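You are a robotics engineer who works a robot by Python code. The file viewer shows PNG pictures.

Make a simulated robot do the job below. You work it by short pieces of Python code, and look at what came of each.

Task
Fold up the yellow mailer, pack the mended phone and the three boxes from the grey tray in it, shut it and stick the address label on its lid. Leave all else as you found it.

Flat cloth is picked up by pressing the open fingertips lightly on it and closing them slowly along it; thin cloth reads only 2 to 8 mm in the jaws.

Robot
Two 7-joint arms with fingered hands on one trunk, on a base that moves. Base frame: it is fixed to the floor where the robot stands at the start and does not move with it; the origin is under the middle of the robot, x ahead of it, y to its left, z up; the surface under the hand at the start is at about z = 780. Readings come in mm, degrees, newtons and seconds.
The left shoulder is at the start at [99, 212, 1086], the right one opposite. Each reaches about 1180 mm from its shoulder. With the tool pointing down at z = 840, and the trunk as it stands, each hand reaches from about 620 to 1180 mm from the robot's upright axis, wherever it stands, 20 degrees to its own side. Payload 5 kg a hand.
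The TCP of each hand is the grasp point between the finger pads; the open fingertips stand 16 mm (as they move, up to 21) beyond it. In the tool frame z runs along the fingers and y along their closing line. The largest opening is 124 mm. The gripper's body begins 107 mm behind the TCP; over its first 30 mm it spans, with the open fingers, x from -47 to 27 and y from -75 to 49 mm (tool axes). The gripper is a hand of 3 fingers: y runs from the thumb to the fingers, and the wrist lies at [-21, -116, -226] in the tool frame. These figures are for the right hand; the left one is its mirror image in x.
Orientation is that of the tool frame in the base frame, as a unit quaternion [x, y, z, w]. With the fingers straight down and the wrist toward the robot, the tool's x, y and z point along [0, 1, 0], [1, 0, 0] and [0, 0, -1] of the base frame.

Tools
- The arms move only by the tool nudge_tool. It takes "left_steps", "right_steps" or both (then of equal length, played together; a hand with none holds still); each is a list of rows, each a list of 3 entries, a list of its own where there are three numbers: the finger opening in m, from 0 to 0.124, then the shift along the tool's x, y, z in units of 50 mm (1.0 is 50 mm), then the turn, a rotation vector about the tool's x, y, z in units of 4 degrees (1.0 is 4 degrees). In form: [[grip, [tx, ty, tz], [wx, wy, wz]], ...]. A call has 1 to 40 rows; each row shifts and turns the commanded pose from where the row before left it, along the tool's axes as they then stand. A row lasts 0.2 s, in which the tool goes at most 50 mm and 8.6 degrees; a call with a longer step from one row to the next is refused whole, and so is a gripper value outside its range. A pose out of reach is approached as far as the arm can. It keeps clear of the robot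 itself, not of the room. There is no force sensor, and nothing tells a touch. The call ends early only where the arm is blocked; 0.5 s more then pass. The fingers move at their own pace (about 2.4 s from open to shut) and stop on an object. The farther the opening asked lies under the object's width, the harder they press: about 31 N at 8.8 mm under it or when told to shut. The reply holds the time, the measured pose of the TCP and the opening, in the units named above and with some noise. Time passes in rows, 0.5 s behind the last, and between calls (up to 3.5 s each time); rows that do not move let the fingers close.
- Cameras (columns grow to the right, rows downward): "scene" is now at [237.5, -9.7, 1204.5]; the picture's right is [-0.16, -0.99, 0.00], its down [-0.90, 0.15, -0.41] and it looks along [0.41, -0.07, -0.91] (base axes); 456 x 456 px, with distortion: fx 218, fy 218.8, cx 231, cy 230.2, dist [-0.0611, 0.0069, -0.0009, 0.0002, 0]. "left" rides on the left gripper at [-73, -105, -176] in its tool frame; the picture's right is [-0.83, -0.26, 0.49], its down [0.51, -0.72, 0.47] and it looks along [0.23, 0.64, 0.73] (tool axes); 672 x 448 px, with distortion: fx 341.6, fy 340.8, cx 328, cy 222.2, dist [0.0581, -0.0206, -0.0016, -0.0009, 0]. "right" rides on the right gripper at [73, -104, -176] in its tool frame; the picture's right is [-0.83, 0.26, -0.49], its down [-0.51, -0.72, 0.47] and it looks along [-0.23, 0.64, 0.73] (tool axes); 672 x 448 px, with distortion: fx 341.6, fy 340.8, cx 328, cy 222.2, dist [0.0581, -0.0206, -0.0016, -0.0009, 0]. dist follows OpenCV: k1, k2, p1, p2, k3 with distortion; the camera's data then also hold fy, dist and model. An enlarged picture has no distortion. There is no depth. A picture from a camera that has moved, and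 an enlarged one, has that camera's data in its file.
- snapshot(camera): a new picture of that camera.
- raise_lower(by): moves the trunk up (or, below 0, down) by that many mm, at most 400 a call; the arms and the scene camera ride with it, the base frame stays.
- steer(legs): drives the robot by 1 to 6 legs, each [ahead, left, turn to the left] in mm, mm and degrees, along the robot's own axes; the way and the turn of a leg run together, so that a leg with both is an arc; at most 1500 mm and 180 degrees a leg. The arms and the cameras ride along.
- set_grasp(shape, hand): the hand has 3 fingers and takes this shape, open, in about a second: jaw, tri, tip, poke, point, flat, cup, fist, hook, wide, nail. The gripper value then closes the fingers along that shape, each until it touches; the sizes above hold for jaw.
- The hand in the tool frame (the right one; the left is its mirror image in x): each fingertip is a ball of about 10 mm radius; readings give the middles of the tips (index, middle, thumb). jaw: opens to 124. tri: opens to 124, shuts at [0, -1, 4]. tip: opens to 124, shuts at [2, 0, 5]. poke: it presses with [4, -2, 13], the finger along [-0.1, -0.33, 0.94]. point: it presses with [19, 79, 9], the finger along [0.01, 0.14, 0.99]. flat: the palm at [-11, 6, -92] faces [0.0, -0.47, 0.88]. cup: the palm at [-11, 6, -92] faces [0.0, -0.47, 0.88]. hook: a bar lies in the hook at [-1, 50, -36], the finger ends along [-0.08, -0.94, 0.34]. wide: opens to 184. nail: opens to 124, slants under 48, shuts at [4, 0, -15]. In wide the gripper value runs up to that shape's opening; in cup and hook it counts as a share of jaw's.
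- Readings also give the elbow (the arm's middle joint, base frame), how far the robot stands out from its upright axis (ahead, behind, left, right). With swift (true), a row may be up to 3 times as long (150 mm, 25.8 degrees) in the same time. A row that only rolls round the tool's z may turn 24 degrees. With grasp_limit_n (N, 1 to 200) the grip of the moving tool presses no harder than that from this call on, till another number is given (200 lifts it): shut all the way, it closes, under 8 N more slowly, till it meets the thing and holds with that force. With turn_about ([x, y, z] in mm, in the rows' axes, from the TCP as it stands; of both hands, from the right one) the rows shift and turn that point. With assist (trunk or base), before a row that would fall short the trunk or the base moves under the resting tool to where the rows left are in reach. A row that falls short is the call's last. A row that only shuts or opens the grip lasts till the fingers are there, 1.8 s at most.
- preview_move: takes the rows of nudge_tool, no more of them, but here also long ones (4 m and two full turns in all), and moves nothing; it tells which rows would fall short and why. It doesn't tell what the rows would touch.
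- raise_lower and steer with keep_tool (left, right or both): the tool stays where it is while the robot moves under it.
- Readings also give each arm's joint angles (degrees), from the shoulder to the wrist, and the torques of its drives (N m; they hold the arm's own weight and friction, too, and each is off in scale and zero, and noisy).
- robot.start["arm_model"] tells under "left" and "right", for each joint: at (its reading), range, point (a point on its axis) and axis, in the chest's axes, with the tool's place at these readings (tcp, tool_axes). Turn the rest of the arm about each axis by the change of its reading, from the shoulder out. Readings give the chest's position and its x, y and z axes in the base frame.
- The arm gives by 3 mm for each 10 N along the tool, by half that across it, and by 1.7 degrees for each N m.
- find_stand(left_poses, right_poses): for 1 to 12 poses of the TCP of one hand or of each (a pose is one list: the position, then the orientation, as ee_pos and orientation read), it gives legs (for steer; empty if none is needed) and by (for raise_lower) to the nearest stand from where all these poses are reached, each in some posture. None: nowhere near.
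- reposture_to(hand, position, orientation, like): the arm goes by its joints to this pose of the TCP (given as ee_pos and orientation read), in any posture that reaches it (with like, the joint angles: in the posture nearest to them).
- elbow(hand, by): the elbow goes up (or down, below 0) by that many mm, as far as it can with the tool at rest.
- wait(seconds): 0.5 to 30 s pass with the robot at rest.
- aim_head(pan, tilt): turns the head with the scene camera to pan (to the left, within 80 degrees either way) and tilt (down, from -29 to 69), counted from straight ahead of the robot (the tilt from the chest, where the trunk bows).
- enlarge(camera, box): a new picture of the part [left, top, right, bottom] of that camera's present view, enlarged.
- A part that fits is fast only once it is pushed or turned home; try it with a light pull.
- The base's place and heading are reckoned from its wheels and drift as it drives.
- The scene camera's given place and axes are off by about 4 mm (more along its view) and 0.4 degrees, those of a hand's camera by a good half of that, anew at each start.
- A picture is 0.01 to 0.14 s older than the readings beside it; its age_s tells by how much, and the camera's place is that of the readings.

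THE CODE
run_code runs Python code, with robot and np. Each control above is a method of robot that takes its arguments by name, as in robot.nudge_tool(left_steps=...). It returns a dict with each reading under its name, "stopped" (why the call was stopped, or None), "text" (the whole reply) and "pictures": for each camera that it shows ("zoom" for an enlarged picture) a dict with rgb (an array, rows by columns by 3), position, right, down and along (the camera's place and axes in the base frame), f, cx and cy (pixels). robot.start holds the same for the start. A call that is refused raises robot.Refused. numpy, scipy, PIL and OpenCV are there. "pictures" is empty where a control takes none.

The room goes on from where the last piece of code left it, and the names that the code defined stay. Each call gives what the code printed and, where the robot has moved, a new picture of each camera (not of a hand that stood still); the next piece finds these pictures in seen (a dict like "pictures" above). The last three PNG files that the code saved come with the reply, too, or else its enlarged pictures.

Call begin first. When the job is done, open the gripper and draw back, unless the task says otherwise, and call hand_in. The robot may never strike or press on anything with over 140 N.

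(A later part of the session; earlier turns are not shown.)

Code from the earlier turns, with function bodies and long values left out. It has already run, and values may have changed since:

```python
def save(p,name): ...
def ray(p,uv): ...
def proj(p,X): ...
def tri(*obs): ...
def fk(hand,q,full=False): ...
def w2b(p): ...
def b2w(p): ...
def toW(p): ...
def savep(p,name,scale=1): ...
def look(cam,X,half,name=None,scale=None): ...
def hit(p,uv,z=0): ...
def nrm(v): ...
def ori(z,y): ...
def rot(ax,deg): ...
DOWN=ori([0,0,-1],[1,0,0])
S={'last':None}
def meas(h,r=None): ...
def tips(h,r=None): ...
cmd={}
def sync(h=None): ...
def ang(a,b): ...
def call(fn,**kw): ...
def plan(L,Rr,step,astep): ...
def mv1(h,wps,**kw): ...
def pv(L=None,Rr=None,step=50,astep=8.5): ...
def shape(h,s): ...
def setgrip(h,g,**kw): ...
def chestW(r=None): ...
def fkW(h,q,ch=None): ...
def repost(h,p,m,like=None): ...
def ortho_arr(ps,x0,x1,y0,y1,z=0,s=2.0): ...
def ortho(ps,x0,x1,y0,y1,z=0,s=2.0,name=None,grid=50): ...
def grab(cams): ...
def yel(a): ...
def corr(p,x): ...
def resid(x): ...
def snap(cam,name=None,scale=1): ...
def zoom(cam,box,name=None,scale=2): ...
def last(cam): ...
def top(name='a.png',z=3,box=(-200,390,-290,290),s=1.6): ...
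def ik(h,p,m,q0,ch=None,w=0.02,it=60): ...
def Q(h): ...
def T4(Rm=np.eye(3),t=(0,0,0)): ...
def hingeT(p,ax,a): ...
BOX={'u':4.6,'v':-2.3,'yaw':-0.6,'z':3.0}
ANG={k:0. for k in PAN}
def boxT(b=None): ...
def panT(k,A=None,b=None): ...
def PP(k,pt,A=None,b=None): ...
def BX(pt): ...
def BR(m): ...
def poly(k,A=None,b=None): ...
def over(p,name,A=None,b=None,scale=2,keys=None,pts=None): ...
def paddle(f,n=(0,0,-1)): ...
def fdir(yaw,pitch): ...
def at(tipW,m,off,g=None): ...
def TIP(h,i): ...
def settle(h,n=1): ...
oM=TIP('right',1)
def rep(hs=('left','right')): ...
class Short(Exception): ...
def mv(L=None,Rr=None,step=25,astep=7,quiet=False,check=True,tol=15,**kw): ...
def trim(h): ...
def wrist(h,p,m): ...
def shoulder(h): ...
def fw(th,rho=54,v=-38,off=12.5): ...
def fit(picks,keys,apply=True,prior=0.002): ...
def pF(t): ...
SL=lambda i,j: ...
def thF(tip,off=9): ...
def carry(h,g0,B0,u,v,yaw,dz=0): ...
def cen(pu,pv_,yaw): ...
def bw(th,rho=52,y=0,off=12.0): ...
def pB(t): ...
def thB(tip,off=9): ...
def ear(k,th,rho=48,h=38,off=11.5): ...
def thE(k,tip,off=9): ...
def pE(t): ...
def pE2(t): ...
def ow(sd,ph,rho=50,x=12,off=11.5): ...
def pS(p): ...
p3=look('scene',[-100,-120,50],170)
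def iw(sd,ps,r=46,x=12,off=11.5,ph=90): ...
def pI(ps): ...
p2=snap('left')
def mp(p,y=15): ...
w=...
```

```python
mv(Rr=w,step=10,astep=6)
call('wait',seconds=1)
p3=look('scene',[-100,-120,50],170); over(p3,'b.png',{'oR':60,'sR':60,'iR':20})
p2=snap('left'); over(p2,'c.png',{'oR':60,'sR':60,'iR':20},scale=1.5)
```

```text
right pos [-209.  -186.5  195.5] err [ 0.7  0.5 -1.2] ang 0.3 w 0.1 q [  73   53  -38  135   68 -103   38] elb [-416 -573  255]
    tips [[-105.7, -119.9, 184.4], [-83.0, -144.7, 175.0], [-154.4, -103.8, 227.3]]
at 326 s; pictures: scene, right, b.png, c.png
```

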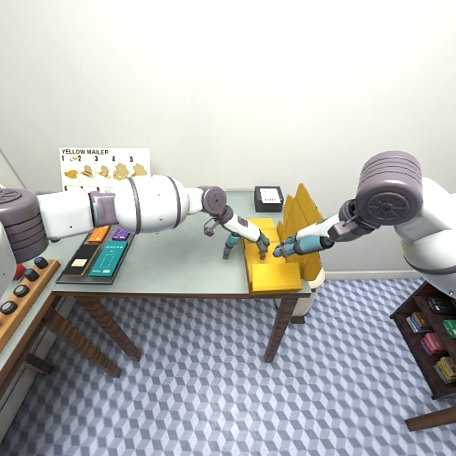

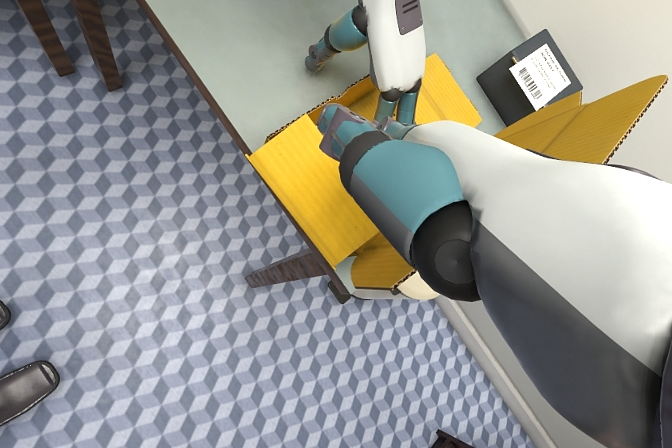

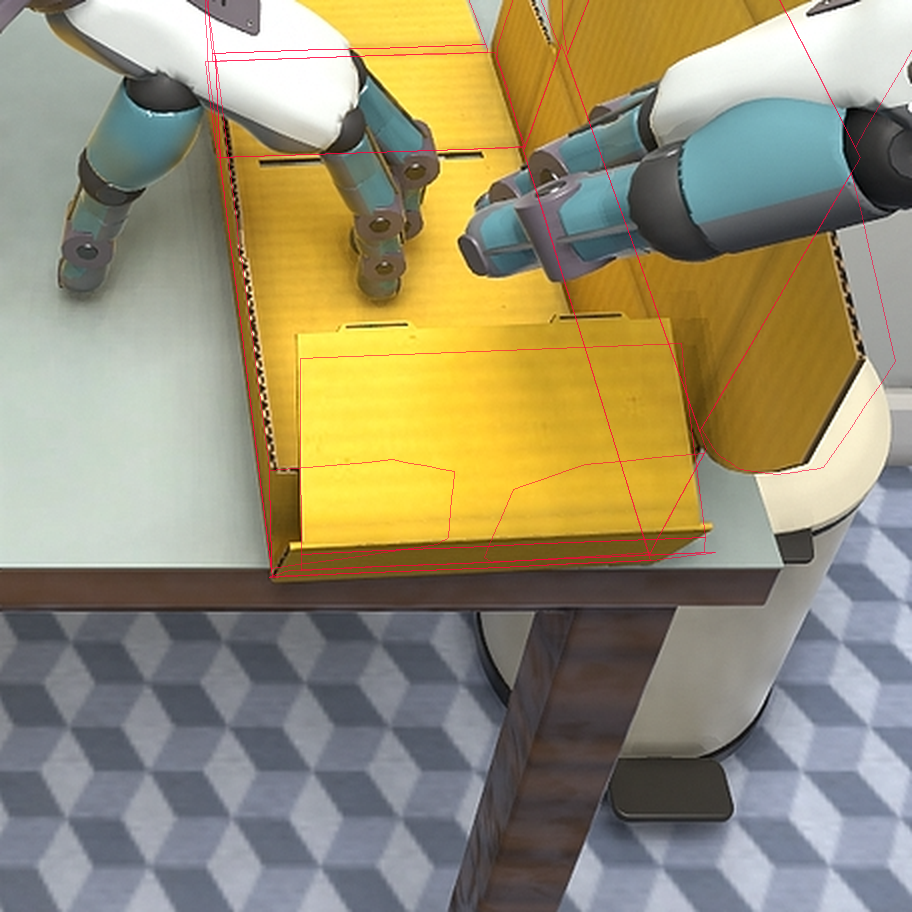

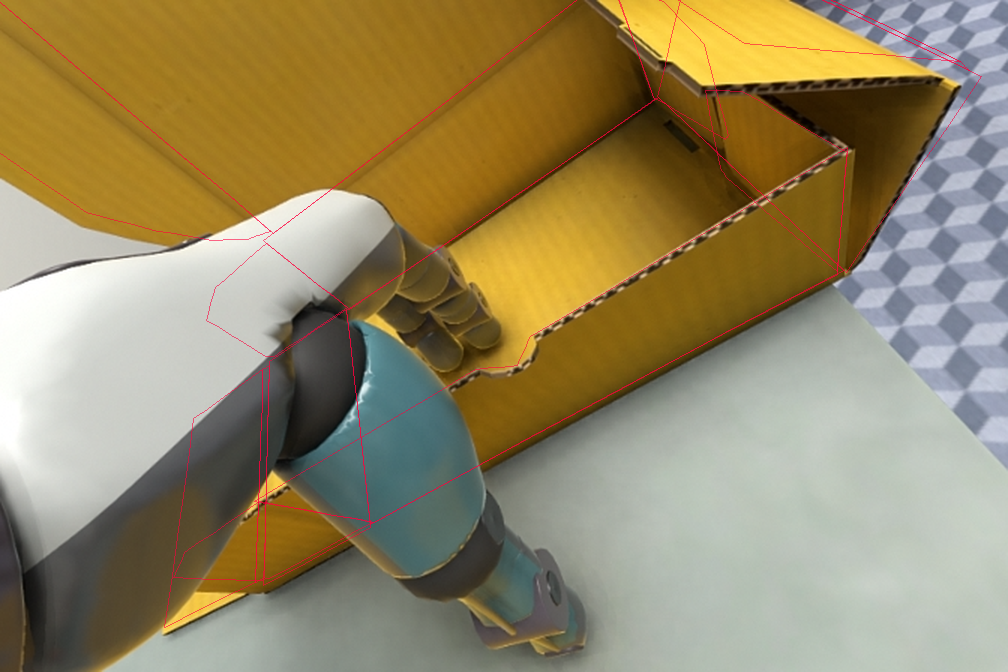

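```python
ANG.update(B=87,lid=-2,F=86)
shape('right','jaw')
def rollpose(sd,ph,ps,r=None,off=11.5,offT=None,x=0,rho=42):
    g=1 if sd=='L' else -1
    if r is None: r=np.interp(ps,[90,180],[48,42])
    Fg=iw(sd,ps,r=r,x=x,off=off,ph=ph)
    if ph>=89: rho=min(rho,Fg[2]-BOX['z'])
    T=ow(sd,ph,rho=rho,x=x,off=offT or off)
    y=nrm(Fg-T); D=np.linalg.norm(Fg-T)
    ax=BR(np.eye(3))[:,0]*g   # tool x
    m=np.stack([ax,y,np.cross(ax,y)],1)
    return ((Fg+T)/2-4.5*m[:,2],m,float(np.clip(D-20.5,0,124)))
a=rollpose('R',65,90,off=26); print(a)
back=(a[0]-60*a[1][:,2],a[1],a[2])
w=[([-175,-150,150],BR(rot('z',90))@rot('y',-15)@DOWN,100),back,a]
pv(Rr=w)
pv(Rr=w+[rollpose('R',90,90),rollpose('R',90,135),rollpose('R',90,180)])
```

```text
right jaw 118.1 [[8.7, 76.2, 1.8], [-15.7, 76.3, 3.9], [9.2, -65.9, 5.2]]
(array([-143.29, -126.72,   75.95]), array([[-0.04,  0.5 ,  0.87],
       [ 1.  ,  0.02,  0.03],
       [-0.  ,  0.87, -0.5 ]]), 76.82821378626589)
right hand would fall short: row 4, 5, 6, 7, 8, 9, 10, 11 (row 4: joint 4 at its end (1 is at the shoulder); short by 12.0 mm and 8.0 degrees; another posture of the arm reaches the last pose; with assist the robot looks for a place from which the rows are in reach)
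right fingertips at the last pose, as now bent (base frame): [[234.0, -270.0, 920.0], [227.0, -294.0, 919.0], [169.0, -246.0, 796.0]]
right hand would fall short: row 4, 5, 6, 7, 8, 9, 10, 11 (row 4: joint 4 at its end (1 is at the shoulder); short by 12.0 mm and 8.0 degrees; another posture of the arm reaches the last pose; with assist the robot looks for a place from which the rows are in reach)
right fingertips at the last pose, as now bent (base frame): [[290.0, -292.0, 814.0], [281.0, -315.0, 812.0], [157.0, -242.0, 812.0]]
at 327 s; pictures: scene, right
```

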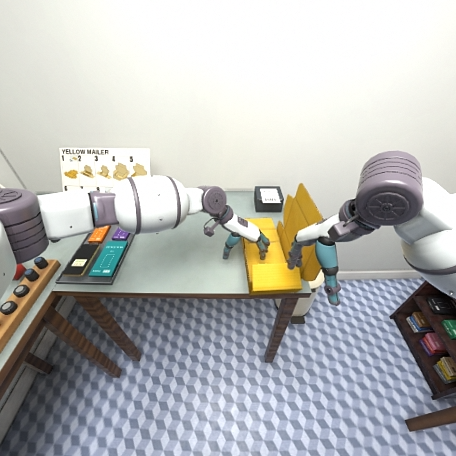

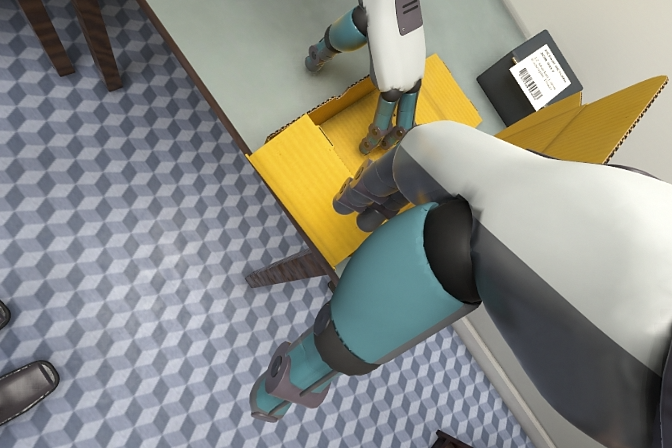

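```python
def thumbpose(sd,ph,pitch,w,offT=11.5,rho=42,x=0):
    g=1 if sd=='L' else -1
    T=ow(sd,ph,rho=rho,x=x,off=offT); Bm=BR(np.eye(3))
    y=-g*Bm[:,1]*np.cos(np.radians(pitch))+np.array([0,0,np.sin(np.radians(pitch))])
    ax=Bm[:,0]*g; m=np.stack([ax,y,np.cross(ax,y)],1)
    return (T+y*(w+20.5)/2-4.5*m[:,2],m,w)
a=thumbpose('R',65,28,115,offT=26); b=thumbpose('R',65,8,120,offT=45)
w=[(b[0]+[0,0,100],b[1],120),(a[0]+[-10,0,35],thumbpose('R',65,20,115)[1],118),a]
mv(Rr=w,step=15)
p2=snap('left'); over(p2,'a.png',{'oR':65,'sR':65,'iR':25},scale=1.5)
w=[thumbpose('R',t,31,110) for t in (65,72,80,88)]
mv(Rr=w,step=5)
p2=snap('left'); over(p2,'b.png',{'oR':88,'sR':65,'iR':25},scale=1.5)
```

```text
right pos [-106.3 -125.2   66.3] err [-0.3  0.1 -1. ] ang 0.1 w 111.5 q [ 49  49 -52 136 -12 -73  68] elb [-509 -545  144]
    tips [[-43.8, -114.0, 93.3], [-44.8, -139.5, 92.7], [-165.1, -127.6, 32.5]]
right pos [ -82.2 -124.    83.4] err [-0.4  0.4 -0.1] ang 0.6 w 111.6 q [ 51  48 -51 134 -12 -72  67] elb [-500 -541  145]
    tips [[-23.4, -114.1, 111.9], [-22.8, -136.6, 111.6], [-136.9, -126.0, 46.4]]
at 333 s; pictures: scene, right, a.png, b.png
```

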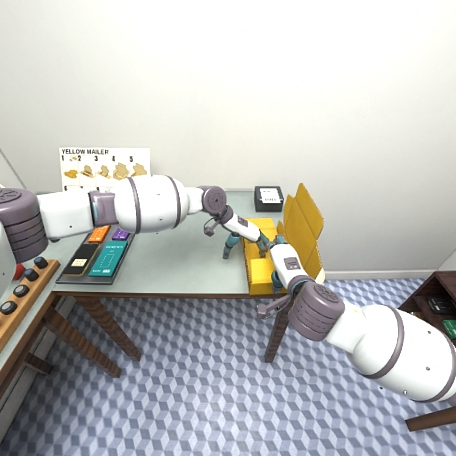

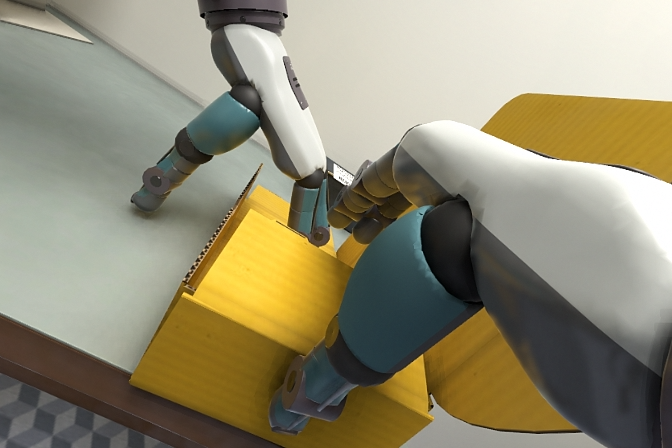

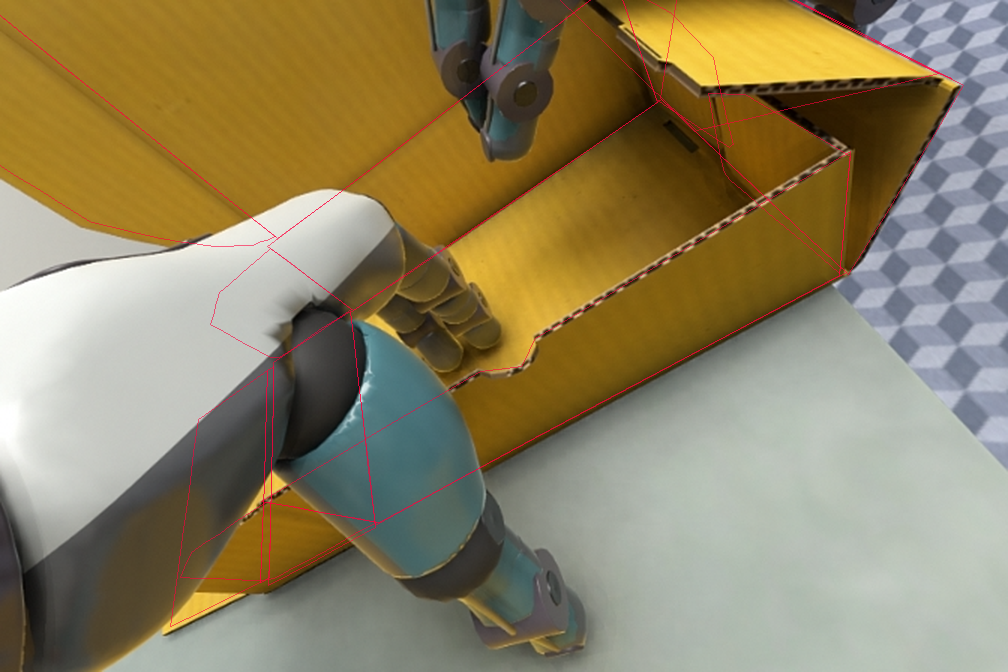

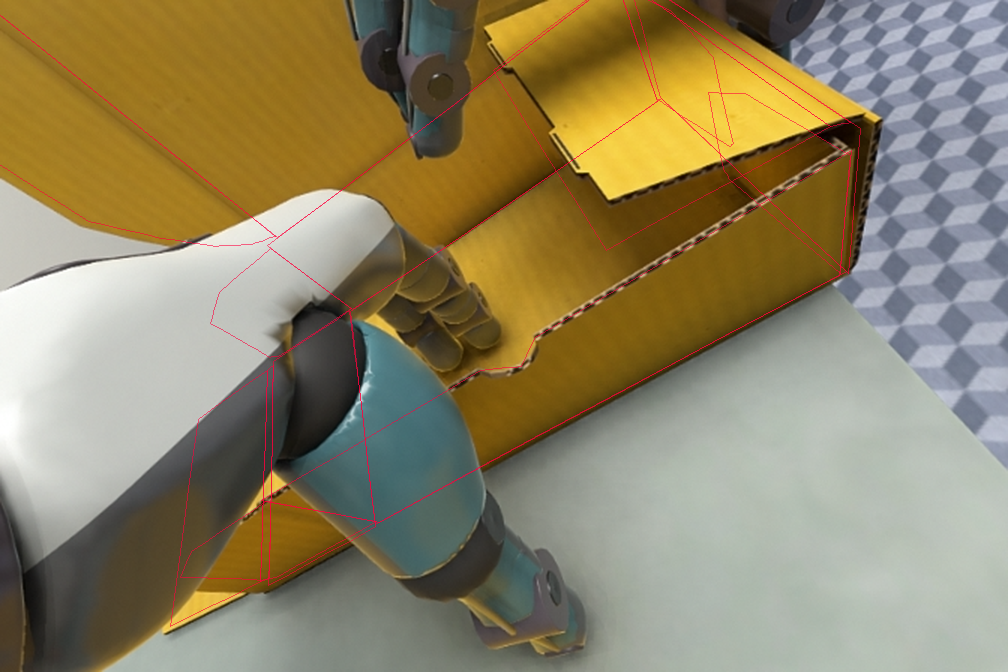

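```python
a=rollpose('R',90,85,offT=10.5); print(a[2])
w=[thumbpose('R',90,32,ww,offT=11) for ww in np.arange(104,a[2]+2,-6)]+[a]
mv(Rr=w,step=8)
w=[rollpose('R',90,t,offT=10.5) for t in (100,112,123,133,141,148,154,160)]; print([round(x[2],1) for x in w])
mv(Rr=w,step=20,astep=8.5); call('wait',seconds=0.5); rep(['right'])
p2=snap('left'); over(p2,'a.png',{'oR':90,'sR':90,'iR':70},scale=1.5)
p1=snap('right'); over(p1,'b.png',{'oR':90,'sR':90,'iR':70},scale=1.5)
```

```text
57.341582599721846
right pos [-104.7 -124.6   71.7] err [-0.6  0.6 -1.3] ang 0.7 w 75.6 q [ 45  50 -52 135 -23 -68  72] elb [-531 -547  140]
    tips [[-65.4, -114.6, 93.7], [-63.2, -137.6, 94.7], [-142.4, -126.5, 39.4]]
[52.0, 46.9, 42.0, 37.1, 33.0, 29.1, 25.5, 21.6]
right pos [-111.8 -125.1   44.4] err [0.1 0.4 2.2] ang 0.5 w 47.6 q [ 60  45 -49 129  25 -88  57] elb [-439 -522  161]
    tips [[-78.0, -115.9, 40.2], [-84.2, -139.3, 42.0], [-145.3, -126.3, 41.9]]
right pos [-112.1 -125.3   44.2] err [-0.3  0.2  2. ] ang 0.5 w 46.6 q [ 60  45 -49 129  25 -88  57] elb [-444 -521  158]
    tips [[-78.5, -114.8, 39.9], [-86.0, -139.1, 42.7], [-143.3, -126.2, 42.1]]
at 339 s; pictures: scene, right, a.png, b.png
```

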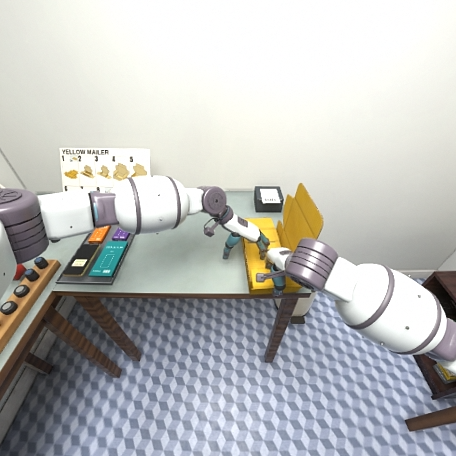

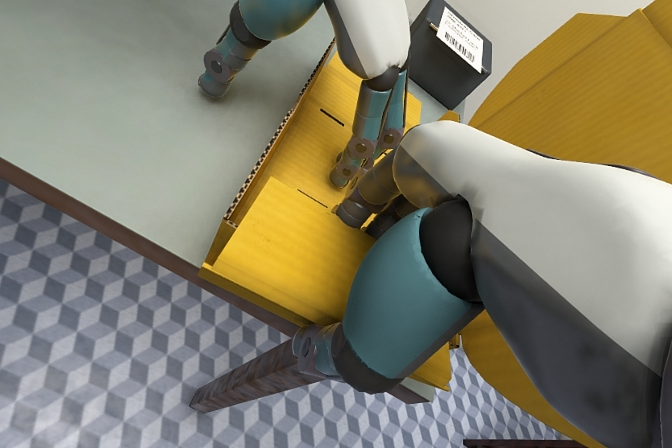

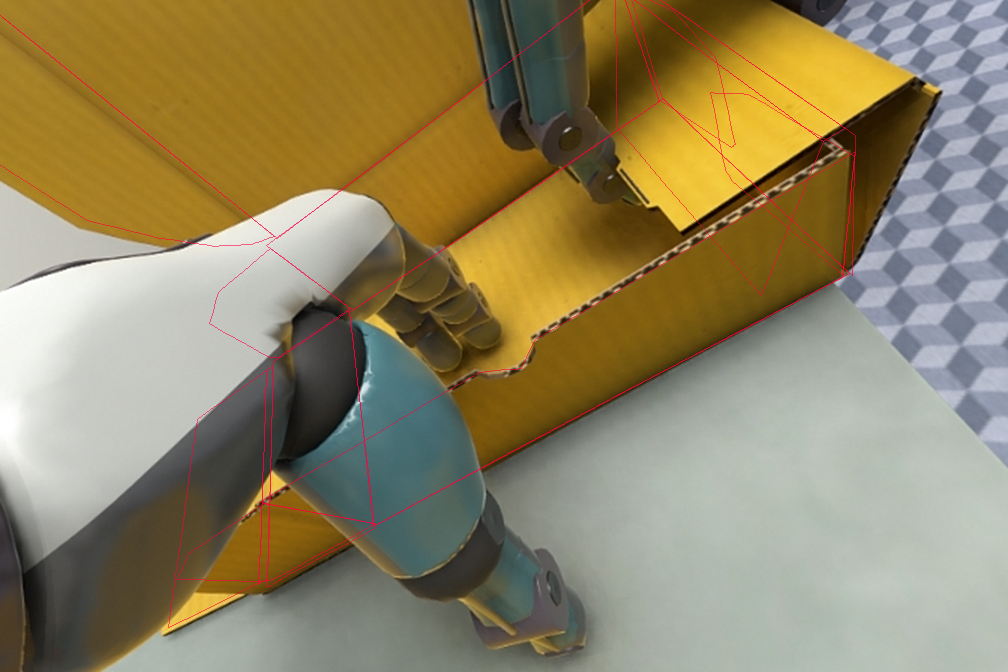

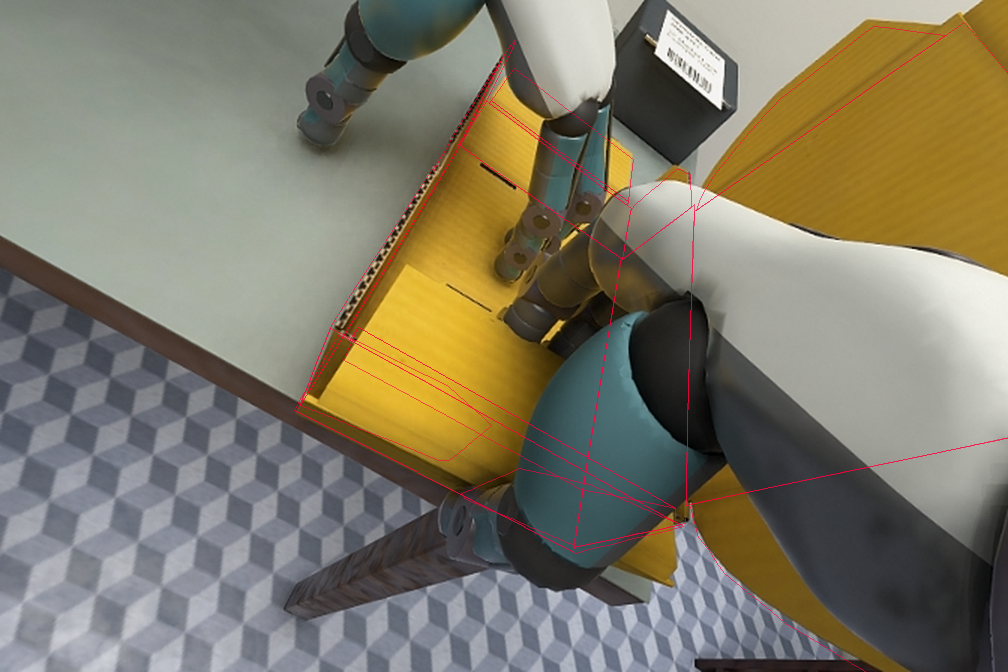

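```python
mv(Rr=[(None,None,104)]); call('wait',seconds=0.7); rep(['right'])
p0,m0=cmd['right']
mv(Rr=[(p0+[0,0,30],m0),thumbpose('R',65,28,110,offT=24)],step=8)
call('wait',seconds=0.5)
p2=snap('left'); over(p2,'a.png',{'oR':65,'sR':70,'iR':20},scale=1.5)
```

```text
right pos [-111.6 -124.1   41.2] err [ 0.3  1.4 -1. ] ang 0.3 w 102.7 q [ 60  45 -49 129  24 -87  57] elb [-442 -522  161]
    tips [[-50.6, -112.9, 36.3], [-49.9, -136.4, 35.9], [-174.1, -126.6, 37.7]]
right pos [-111.6 -124.1   41.2] err [ 0.3  1.4 -1. ] ang 0.3 w 102.3 q [ 60  45 -49 129  24 -87  57] elb [-442 -522  161]
    tips [[-50.6, -112.9, 36.3], [-49.9, -136.4, 35.9], [-174.1, -126.6, 37.7]]
right pos [-104.4 -123.9   65.6] err [ 2.1  1.4 -1.4] ang 0.2 w 107.8 q [ 49  49 -52 135 -12 -72  68] elb [-511 -548  147]
    tips [[-45.2, -113.2, 91.6], [-45.1, -136.6, 91.3], [-161.8, -126.5, 31.9]]
at 344 s; pictures: scene, right, a.png
```

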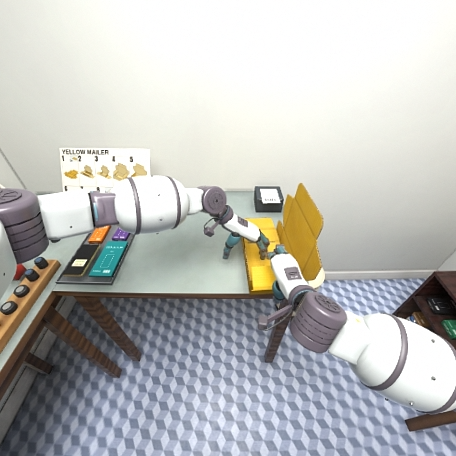

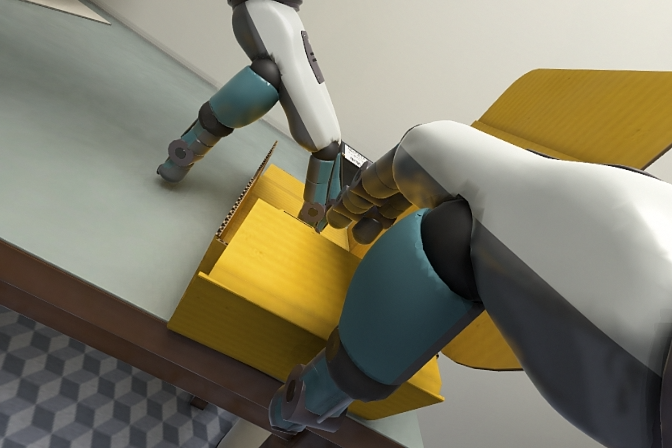

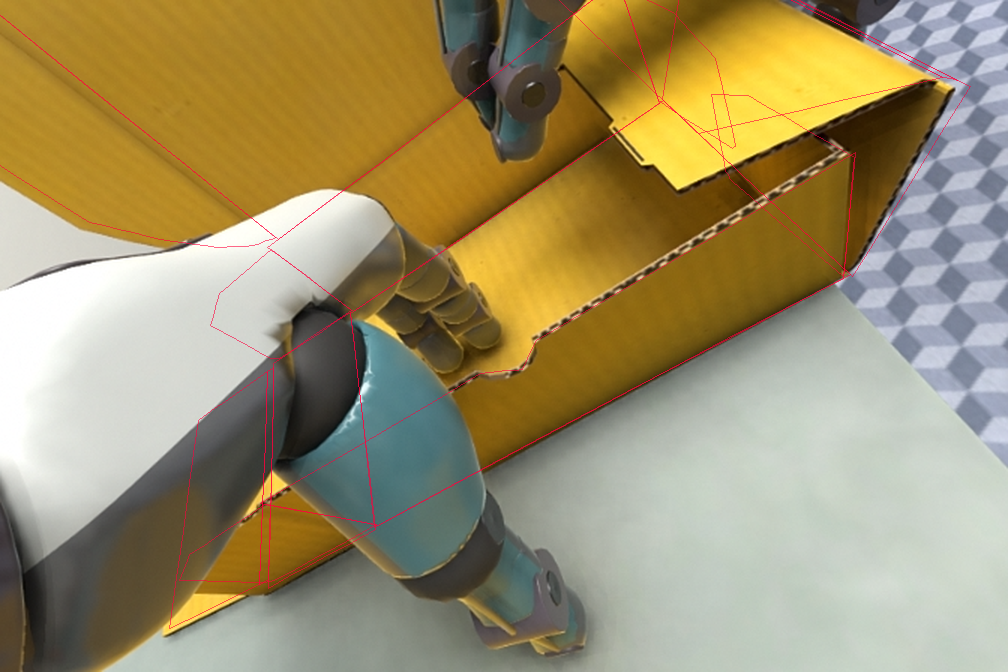

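```python
def sidepose(sd,s,z,pitch,w=None,x=0):
    g=1 if sd=='L' else -1; Bm=BR(np.eye(3))
    y=-g*Bm[:,1]*np.cos(np.radians(pitch))+np.array([0,0,np.sin(np.radians(pitch))])
    ax=Bm[:,0]*g; m=np.stack([ax,y,np.cross(ax,y)],1)
    return (BX([x,g*s,z]),m,w)
def sz(sd,P):
    q=(np.linalg.inv(boxT())@np.c_[np.atleast_2d(P),np.ones(len(np.atleast_2d(P)))].T).T[:,:3]
    q[:,1]*=(1 if sd=='L' else -1); return q.round(1).tolist()
mv(Rr=[sidepose('R',135,85,38),sidepose('R',158,92,50)],step=12)
mv(Rr=[(None,None,36)]); call('wait',seconds=1); rep(['right']); print(S['last']['right_fingertips'])
def fixroll(sd,ph,ps,D,rho,off=11.5,offT=11,x=0):
    T=ow(sd,ph,rho=rho,x=x,off=offT)
    rs=np.arange(15,66,.25); ds=np.array([np.linalg.norm(iw(sd,ps,r=r,x=x,off=off,ph=ph)-T) for r in rs])
    ok=np.where(ds<=D)[0]; r=rs[ok[-1]] if len(ok) else rs[np.argmin(ds)]
    Fg=iw(sd,ps,r=r,x=x,off=off,ph=ph); y=nrm(Fg-T); ax=BR(np.eye(3))[:,0]*(1 if sd=='L' else -1)
    m=np.stack([ax,y,np.cross(ax,y)],1)
    return (T+y*D/2-4.5*m[:,2],m,None),(float(r),round(float(np.degrees(np.arcsin(y[2])))))
D=57
seq=[(68,102,52,15,15),(75,105,52,12,11),(82,108,52,11.5,11),(89,110,51,11.5,11),(90,120,49,11.5,10.5),(90,130,46,11.5,10.5),(90,140,42,11.5,10.5)]
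ws=[fixroll('R',a,b,D,c,d,e) for a,b,c,d,e in seq]; print([x[1] for x in ws])
mv(Rr=[x[0] for x in ws[:4]],step=6,astep=4); print(sz('R',tips('right')))
p2=snap('left'); over(p2,'a.png',{'oR':89,'sR':88,'iR':22},scale=1.5)
```

```text
right pos [-164.3 -127.2   94.9] err [ 1.1  0.4 -1.6] ang 0.3 w 107.9 q [ 35  52 -55 140 -51 -67  83] elb [-593 -563  140]
    tips [[-119.3, -117.0, 141.4], [-118.9, -140.4, 140.7], [-205.0, -129.2, 42.1]]
right pos [-164.  -127.1   94.6] err [ 1.4  0.4 -1.9] ang 0.3 w 34.8 q [ 35  52 -55 140 -50 -67  83] elb [-593 -563  140]
    tips [[-143.5, -117.6, 111.6], [-142.5, -141.6, 113.3], [-180.3, -127.9, 70.0]]
right pos [-164.  -127.1   94.6] err [ 1.4  0.4 -1.9] ang 0.3 w 35.9 q [ 35  52 -55 140 -50 -67  83] elb [-593 -563  140]
    tips [[-143.5, -117.6, 111.6], [-142.0, -141.1, 113.9], [-180.3, -127.9, 70.0]]
[[8.7, 26.5, 5.0], [-14.9, 28.5, 3.9], [-0.1, -29.3, 3.4]]
[(26.0, 52), (33.75, 37), (35.0, 27), (35.25, 19), (38.75, 12), (42.75, 5), (49.0, -2)]
right pos [-108.3 -125.2   67.7] err [ 0.6  0.2 -1.3] ang 0.4 w 35.6 q [ 53  48 -51 136   1 -78  63] elb [-486 -539  152]
    tips [[-82.0, -115.4, 71.6], [-79.4, -139.2, 72.5], [-134.8, -126.4, 54.9]]
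[[-9.0, 74.2, 67.2], [14.9, 72.5, 68.0], [-0.0, 127.4, 50.4]]
at 352 s; pictures: scene, right, a.png
```

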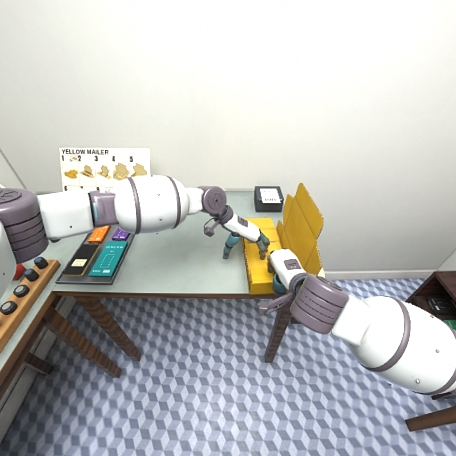

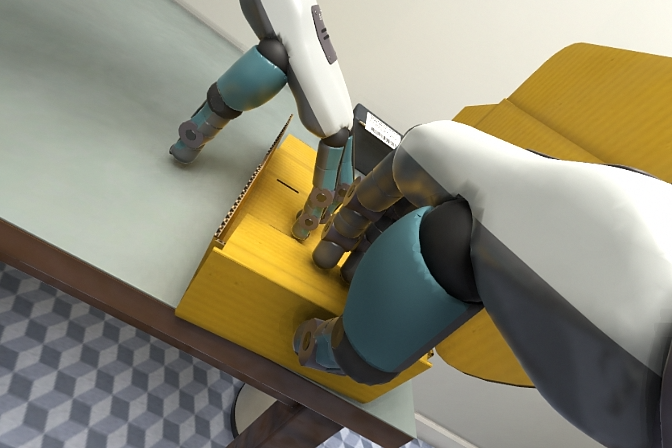

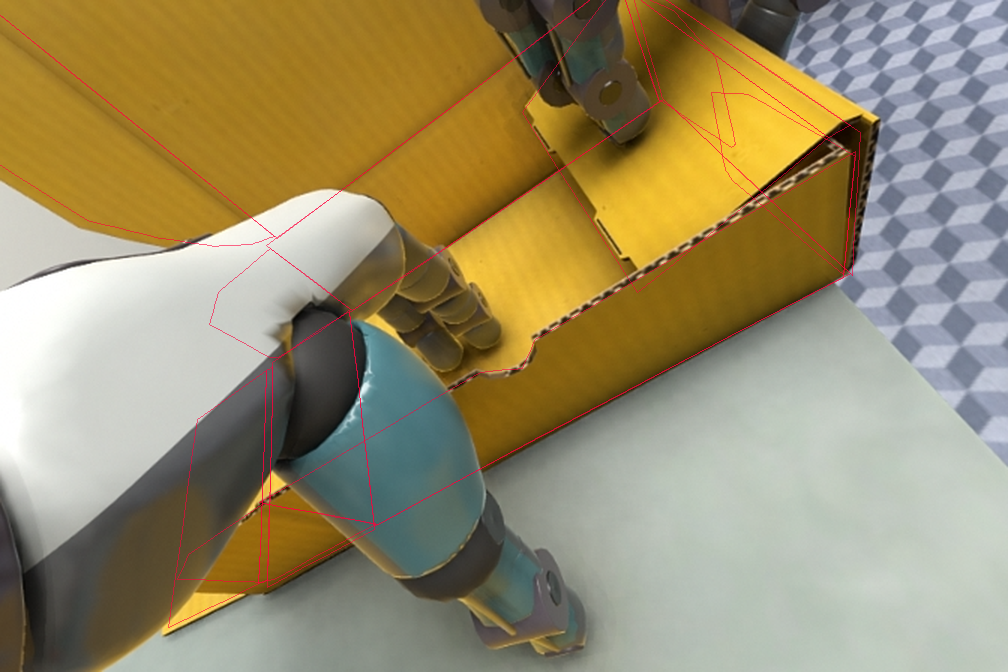

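```python
seq=[(90,112,51,11,8),(90,120,49,11,7.5),(90,130,46,11,7.5),(90,140,42,11,7.5)]
ws=[fixroll('R',a,b,D,c,d,e) for a,b,c,d,e in seq]; print([x[1] for x in ws])
mv(Rr=[x[0] for x in ws],step=4,astep=3); print(sz('R',tips('right')))
p2=snap('left'); over(p2,'a.png',{'oR':90,'sR':90,'iR':50},scale=1.5)
p1=snap('right'); over(p1,'b.png',{'oR':90,'sR':90,'iR':50},scale=1.5)
```

```text
[(39.75, 15), (43.0, 9), (47.5, 2), (54.0, -6)]
right pos [-100.6 -124.9   47.3] err [ 0.5  0.2 -0.5] ang 0.5 w 36.9 q [ 63  43 -48 125  32 -91  55] elb [-416 -510  162]
    tips [[-74.0, -115.2, 39.2], [-73.5, -139.2, 38.8], [-130.0, -126.2, 47.4]]
[[-8.8, 66.2, 34.7], [15.2, 66.7, 34.3], [-0.0, 122.6, 42.9]]
at 355 s; pictures: scene, right, a.png, b.png
```

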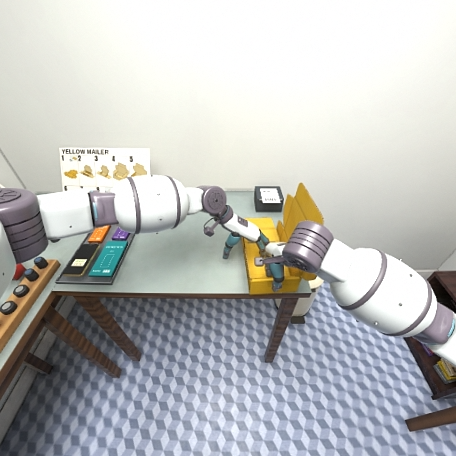

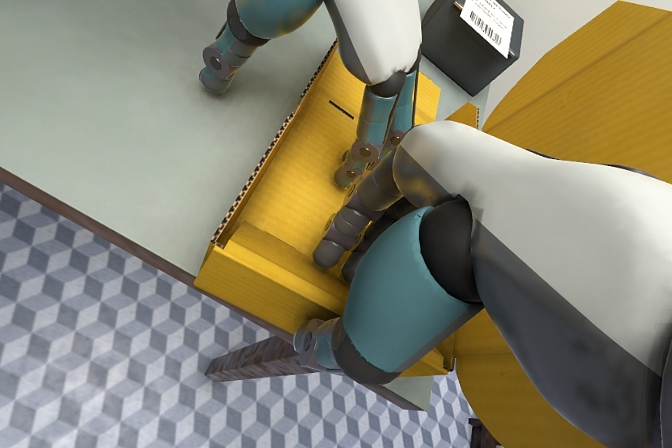

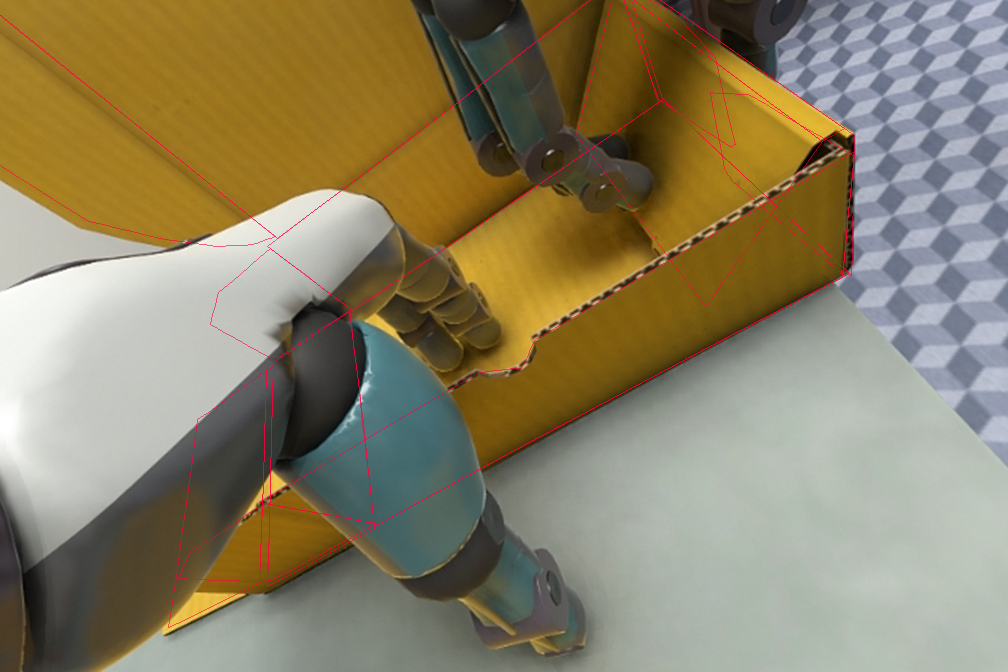

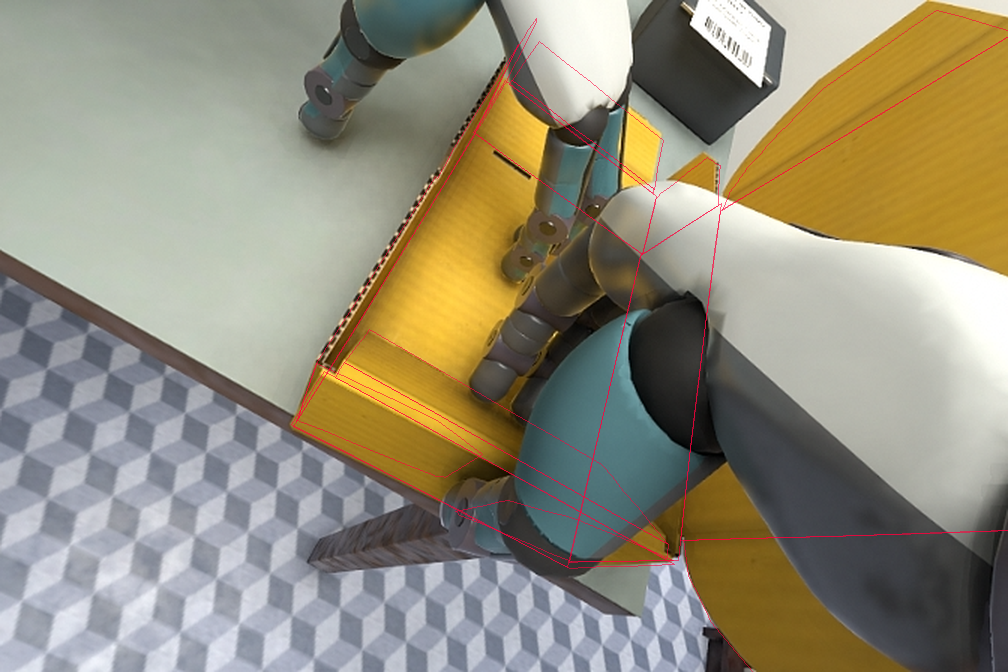

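```python
def sq(h,sd,w,zT,pitch,sT=122.5):
    g=1 if sd=='L' else -1
    p,m,_=sidepose(sd,sT,zT,pitch)
    mv1(h,[(p+m[:,1]*(w+20.5)/2-4*m[:,2],m,w)],quiet=True,check=False); call('wait',seconds=0.6)
    print(w,S['last'][h+'_grip_width'],sz(sd,tips(h)),(meas(h)[0]-cmd[h][0]).round(1))
sq('right','R',30,39,-7); sq('right','R',24,36,-7); sq('right','R',18,34,-7)
p2=snap('left'); over(p2,'a.png',{'oR':90,'sR':90,'iR':70},scale=1.5)
```

```text
30 28.3 [[-10.3, 77.9, 33.4], [13.0, 76.4, 32.3], [-1.8, 122.5, 39.4]] [-1.3  1.9 -0.8]
24 24.0 [[-10.6, 83.1, 29.9], [14.9, 80.9, 29.7], [-0.9, 123.1, 35.6]] [-1.5  1.1 -0.8]
18 20.9 [[-9.6, 86.8, 31.3], [14.6, 86.5, 30.8], [-0.3, 123.4, 36.5]] [-1.8  0.6  1.8]
at 359 s; pictures: scene, right, a.png
```

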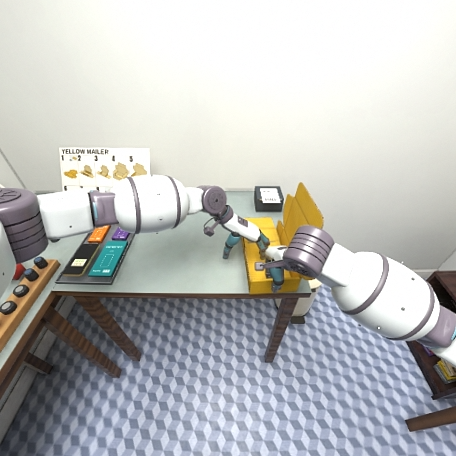

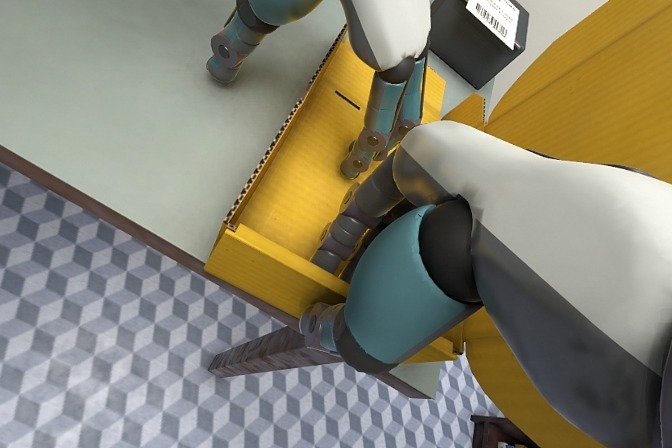

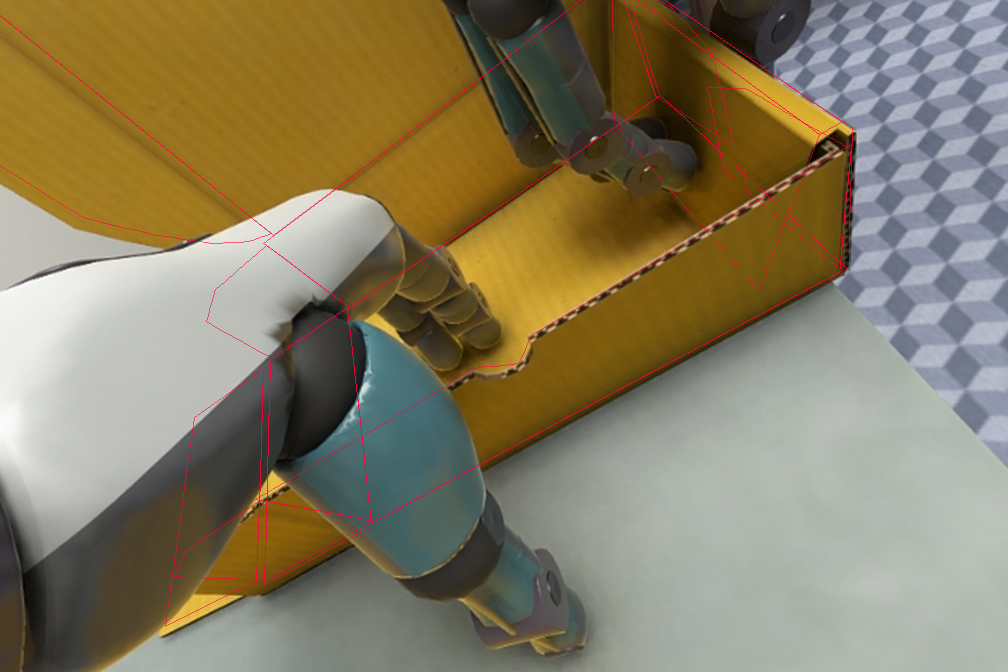

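```python
sq('right','R',12,34,-6,sT=122); sq('right','R',6,34,-5,sT=121)
p2=snap('left'); over(p2,'a.png',{'oR':90,'sR':90,'iR':85},scale=1.5)
p2=look('left',BX([20,-100,20]),60,'b.png')
```

```text
12 14.5 [[-10.1, 95.8, 31.0], [14.0, 93.7, 30.8], [-0.8, 120.5, 35.3]] [-1.7  1.2 -0.5]
6 10.9 [[-9.0, 94.2, 32.5], [13.2, 94.3, 33.3], [-0.8, 119.8, 36.9]] [0.8 1.  0.4]
at 362 s; pictures: scene, right, a.png, b.png
```

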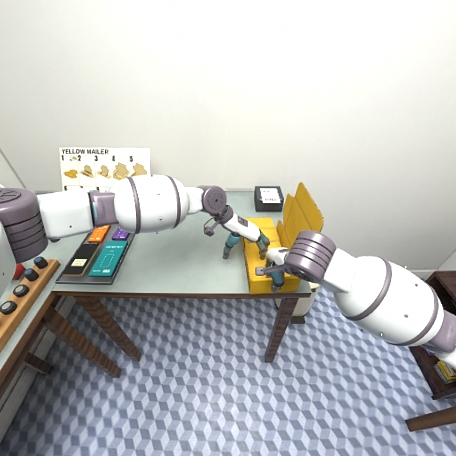

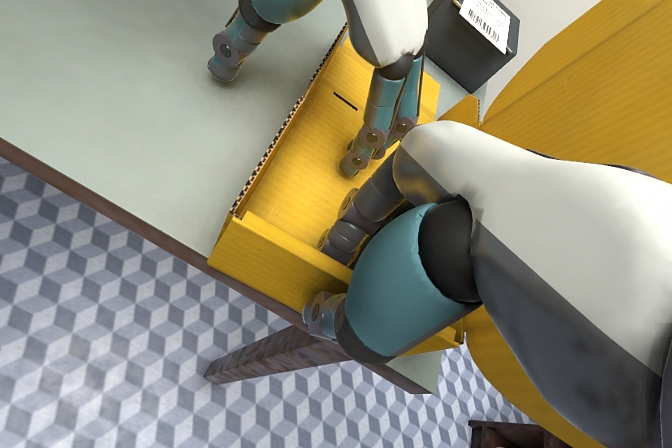

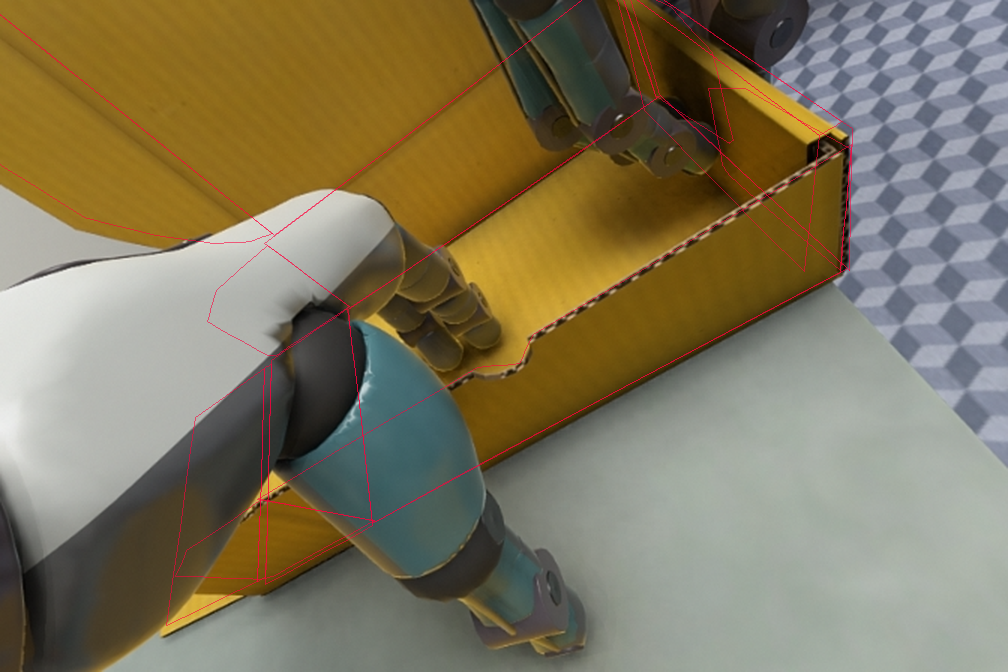

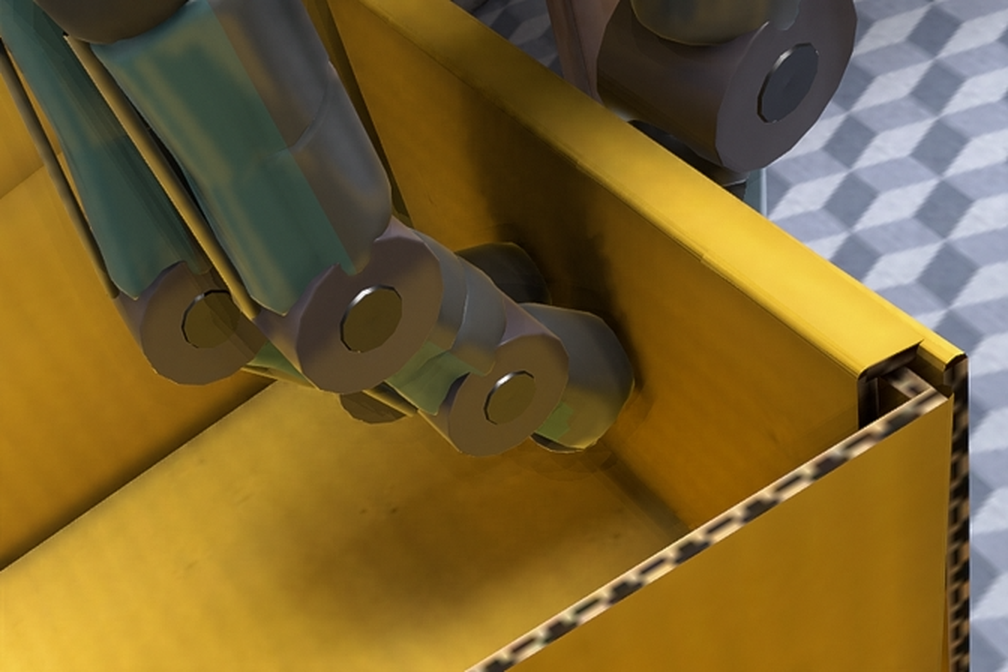

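```python
mv(Rr=[sidepose('R',110,36,-3,0)],step=2,quiet=True); call('wait',seconds=1)
print(S['last']['right_grip_width'],sz('R',tips('right')),(meas('right')[0]-cmd['right'][0]).round(1))
mv(Rr=[sidepose('R',112.5,36,-2,0)],step=2,quiet=True); call('wait',seconds=0.7)
print(S['last']['right_grip_width'],sz('R',tips('right')),(meas('right')[0]-cmd['right'][0]).round(1))
p2=look('left',BX([20,-100,20]),60,'a.png')
mv(Rr=[sidepose('R',110,36,-2,30)],step=5,quiet=True); call('wait',seconds=1)
print(S['last']['right_grip_width'],sz('R',tips('right')))
p2=look('left',BX([20,-100,20]),60,'b.png')
```

```text
9.3 [[-9.3, 96.9, 33.7], [15.3, 96.9, 34.6], [-0.7, 121.9, 36.6]] [1.1 0.5 1.6]
9.3 [[-9.1, 97.5, 33.9], [15.3, 96.5, 34.7], [0.5, 120.6, 35.9]] [2.9 0.4 1.6]
29.6 [[-8.6, 85.3, 28.2], [15.6, 85.6, 28.9], [0.3, 135.6, 32.6]]
at 367 s; pictures: scene, right, a.png, b.png
```

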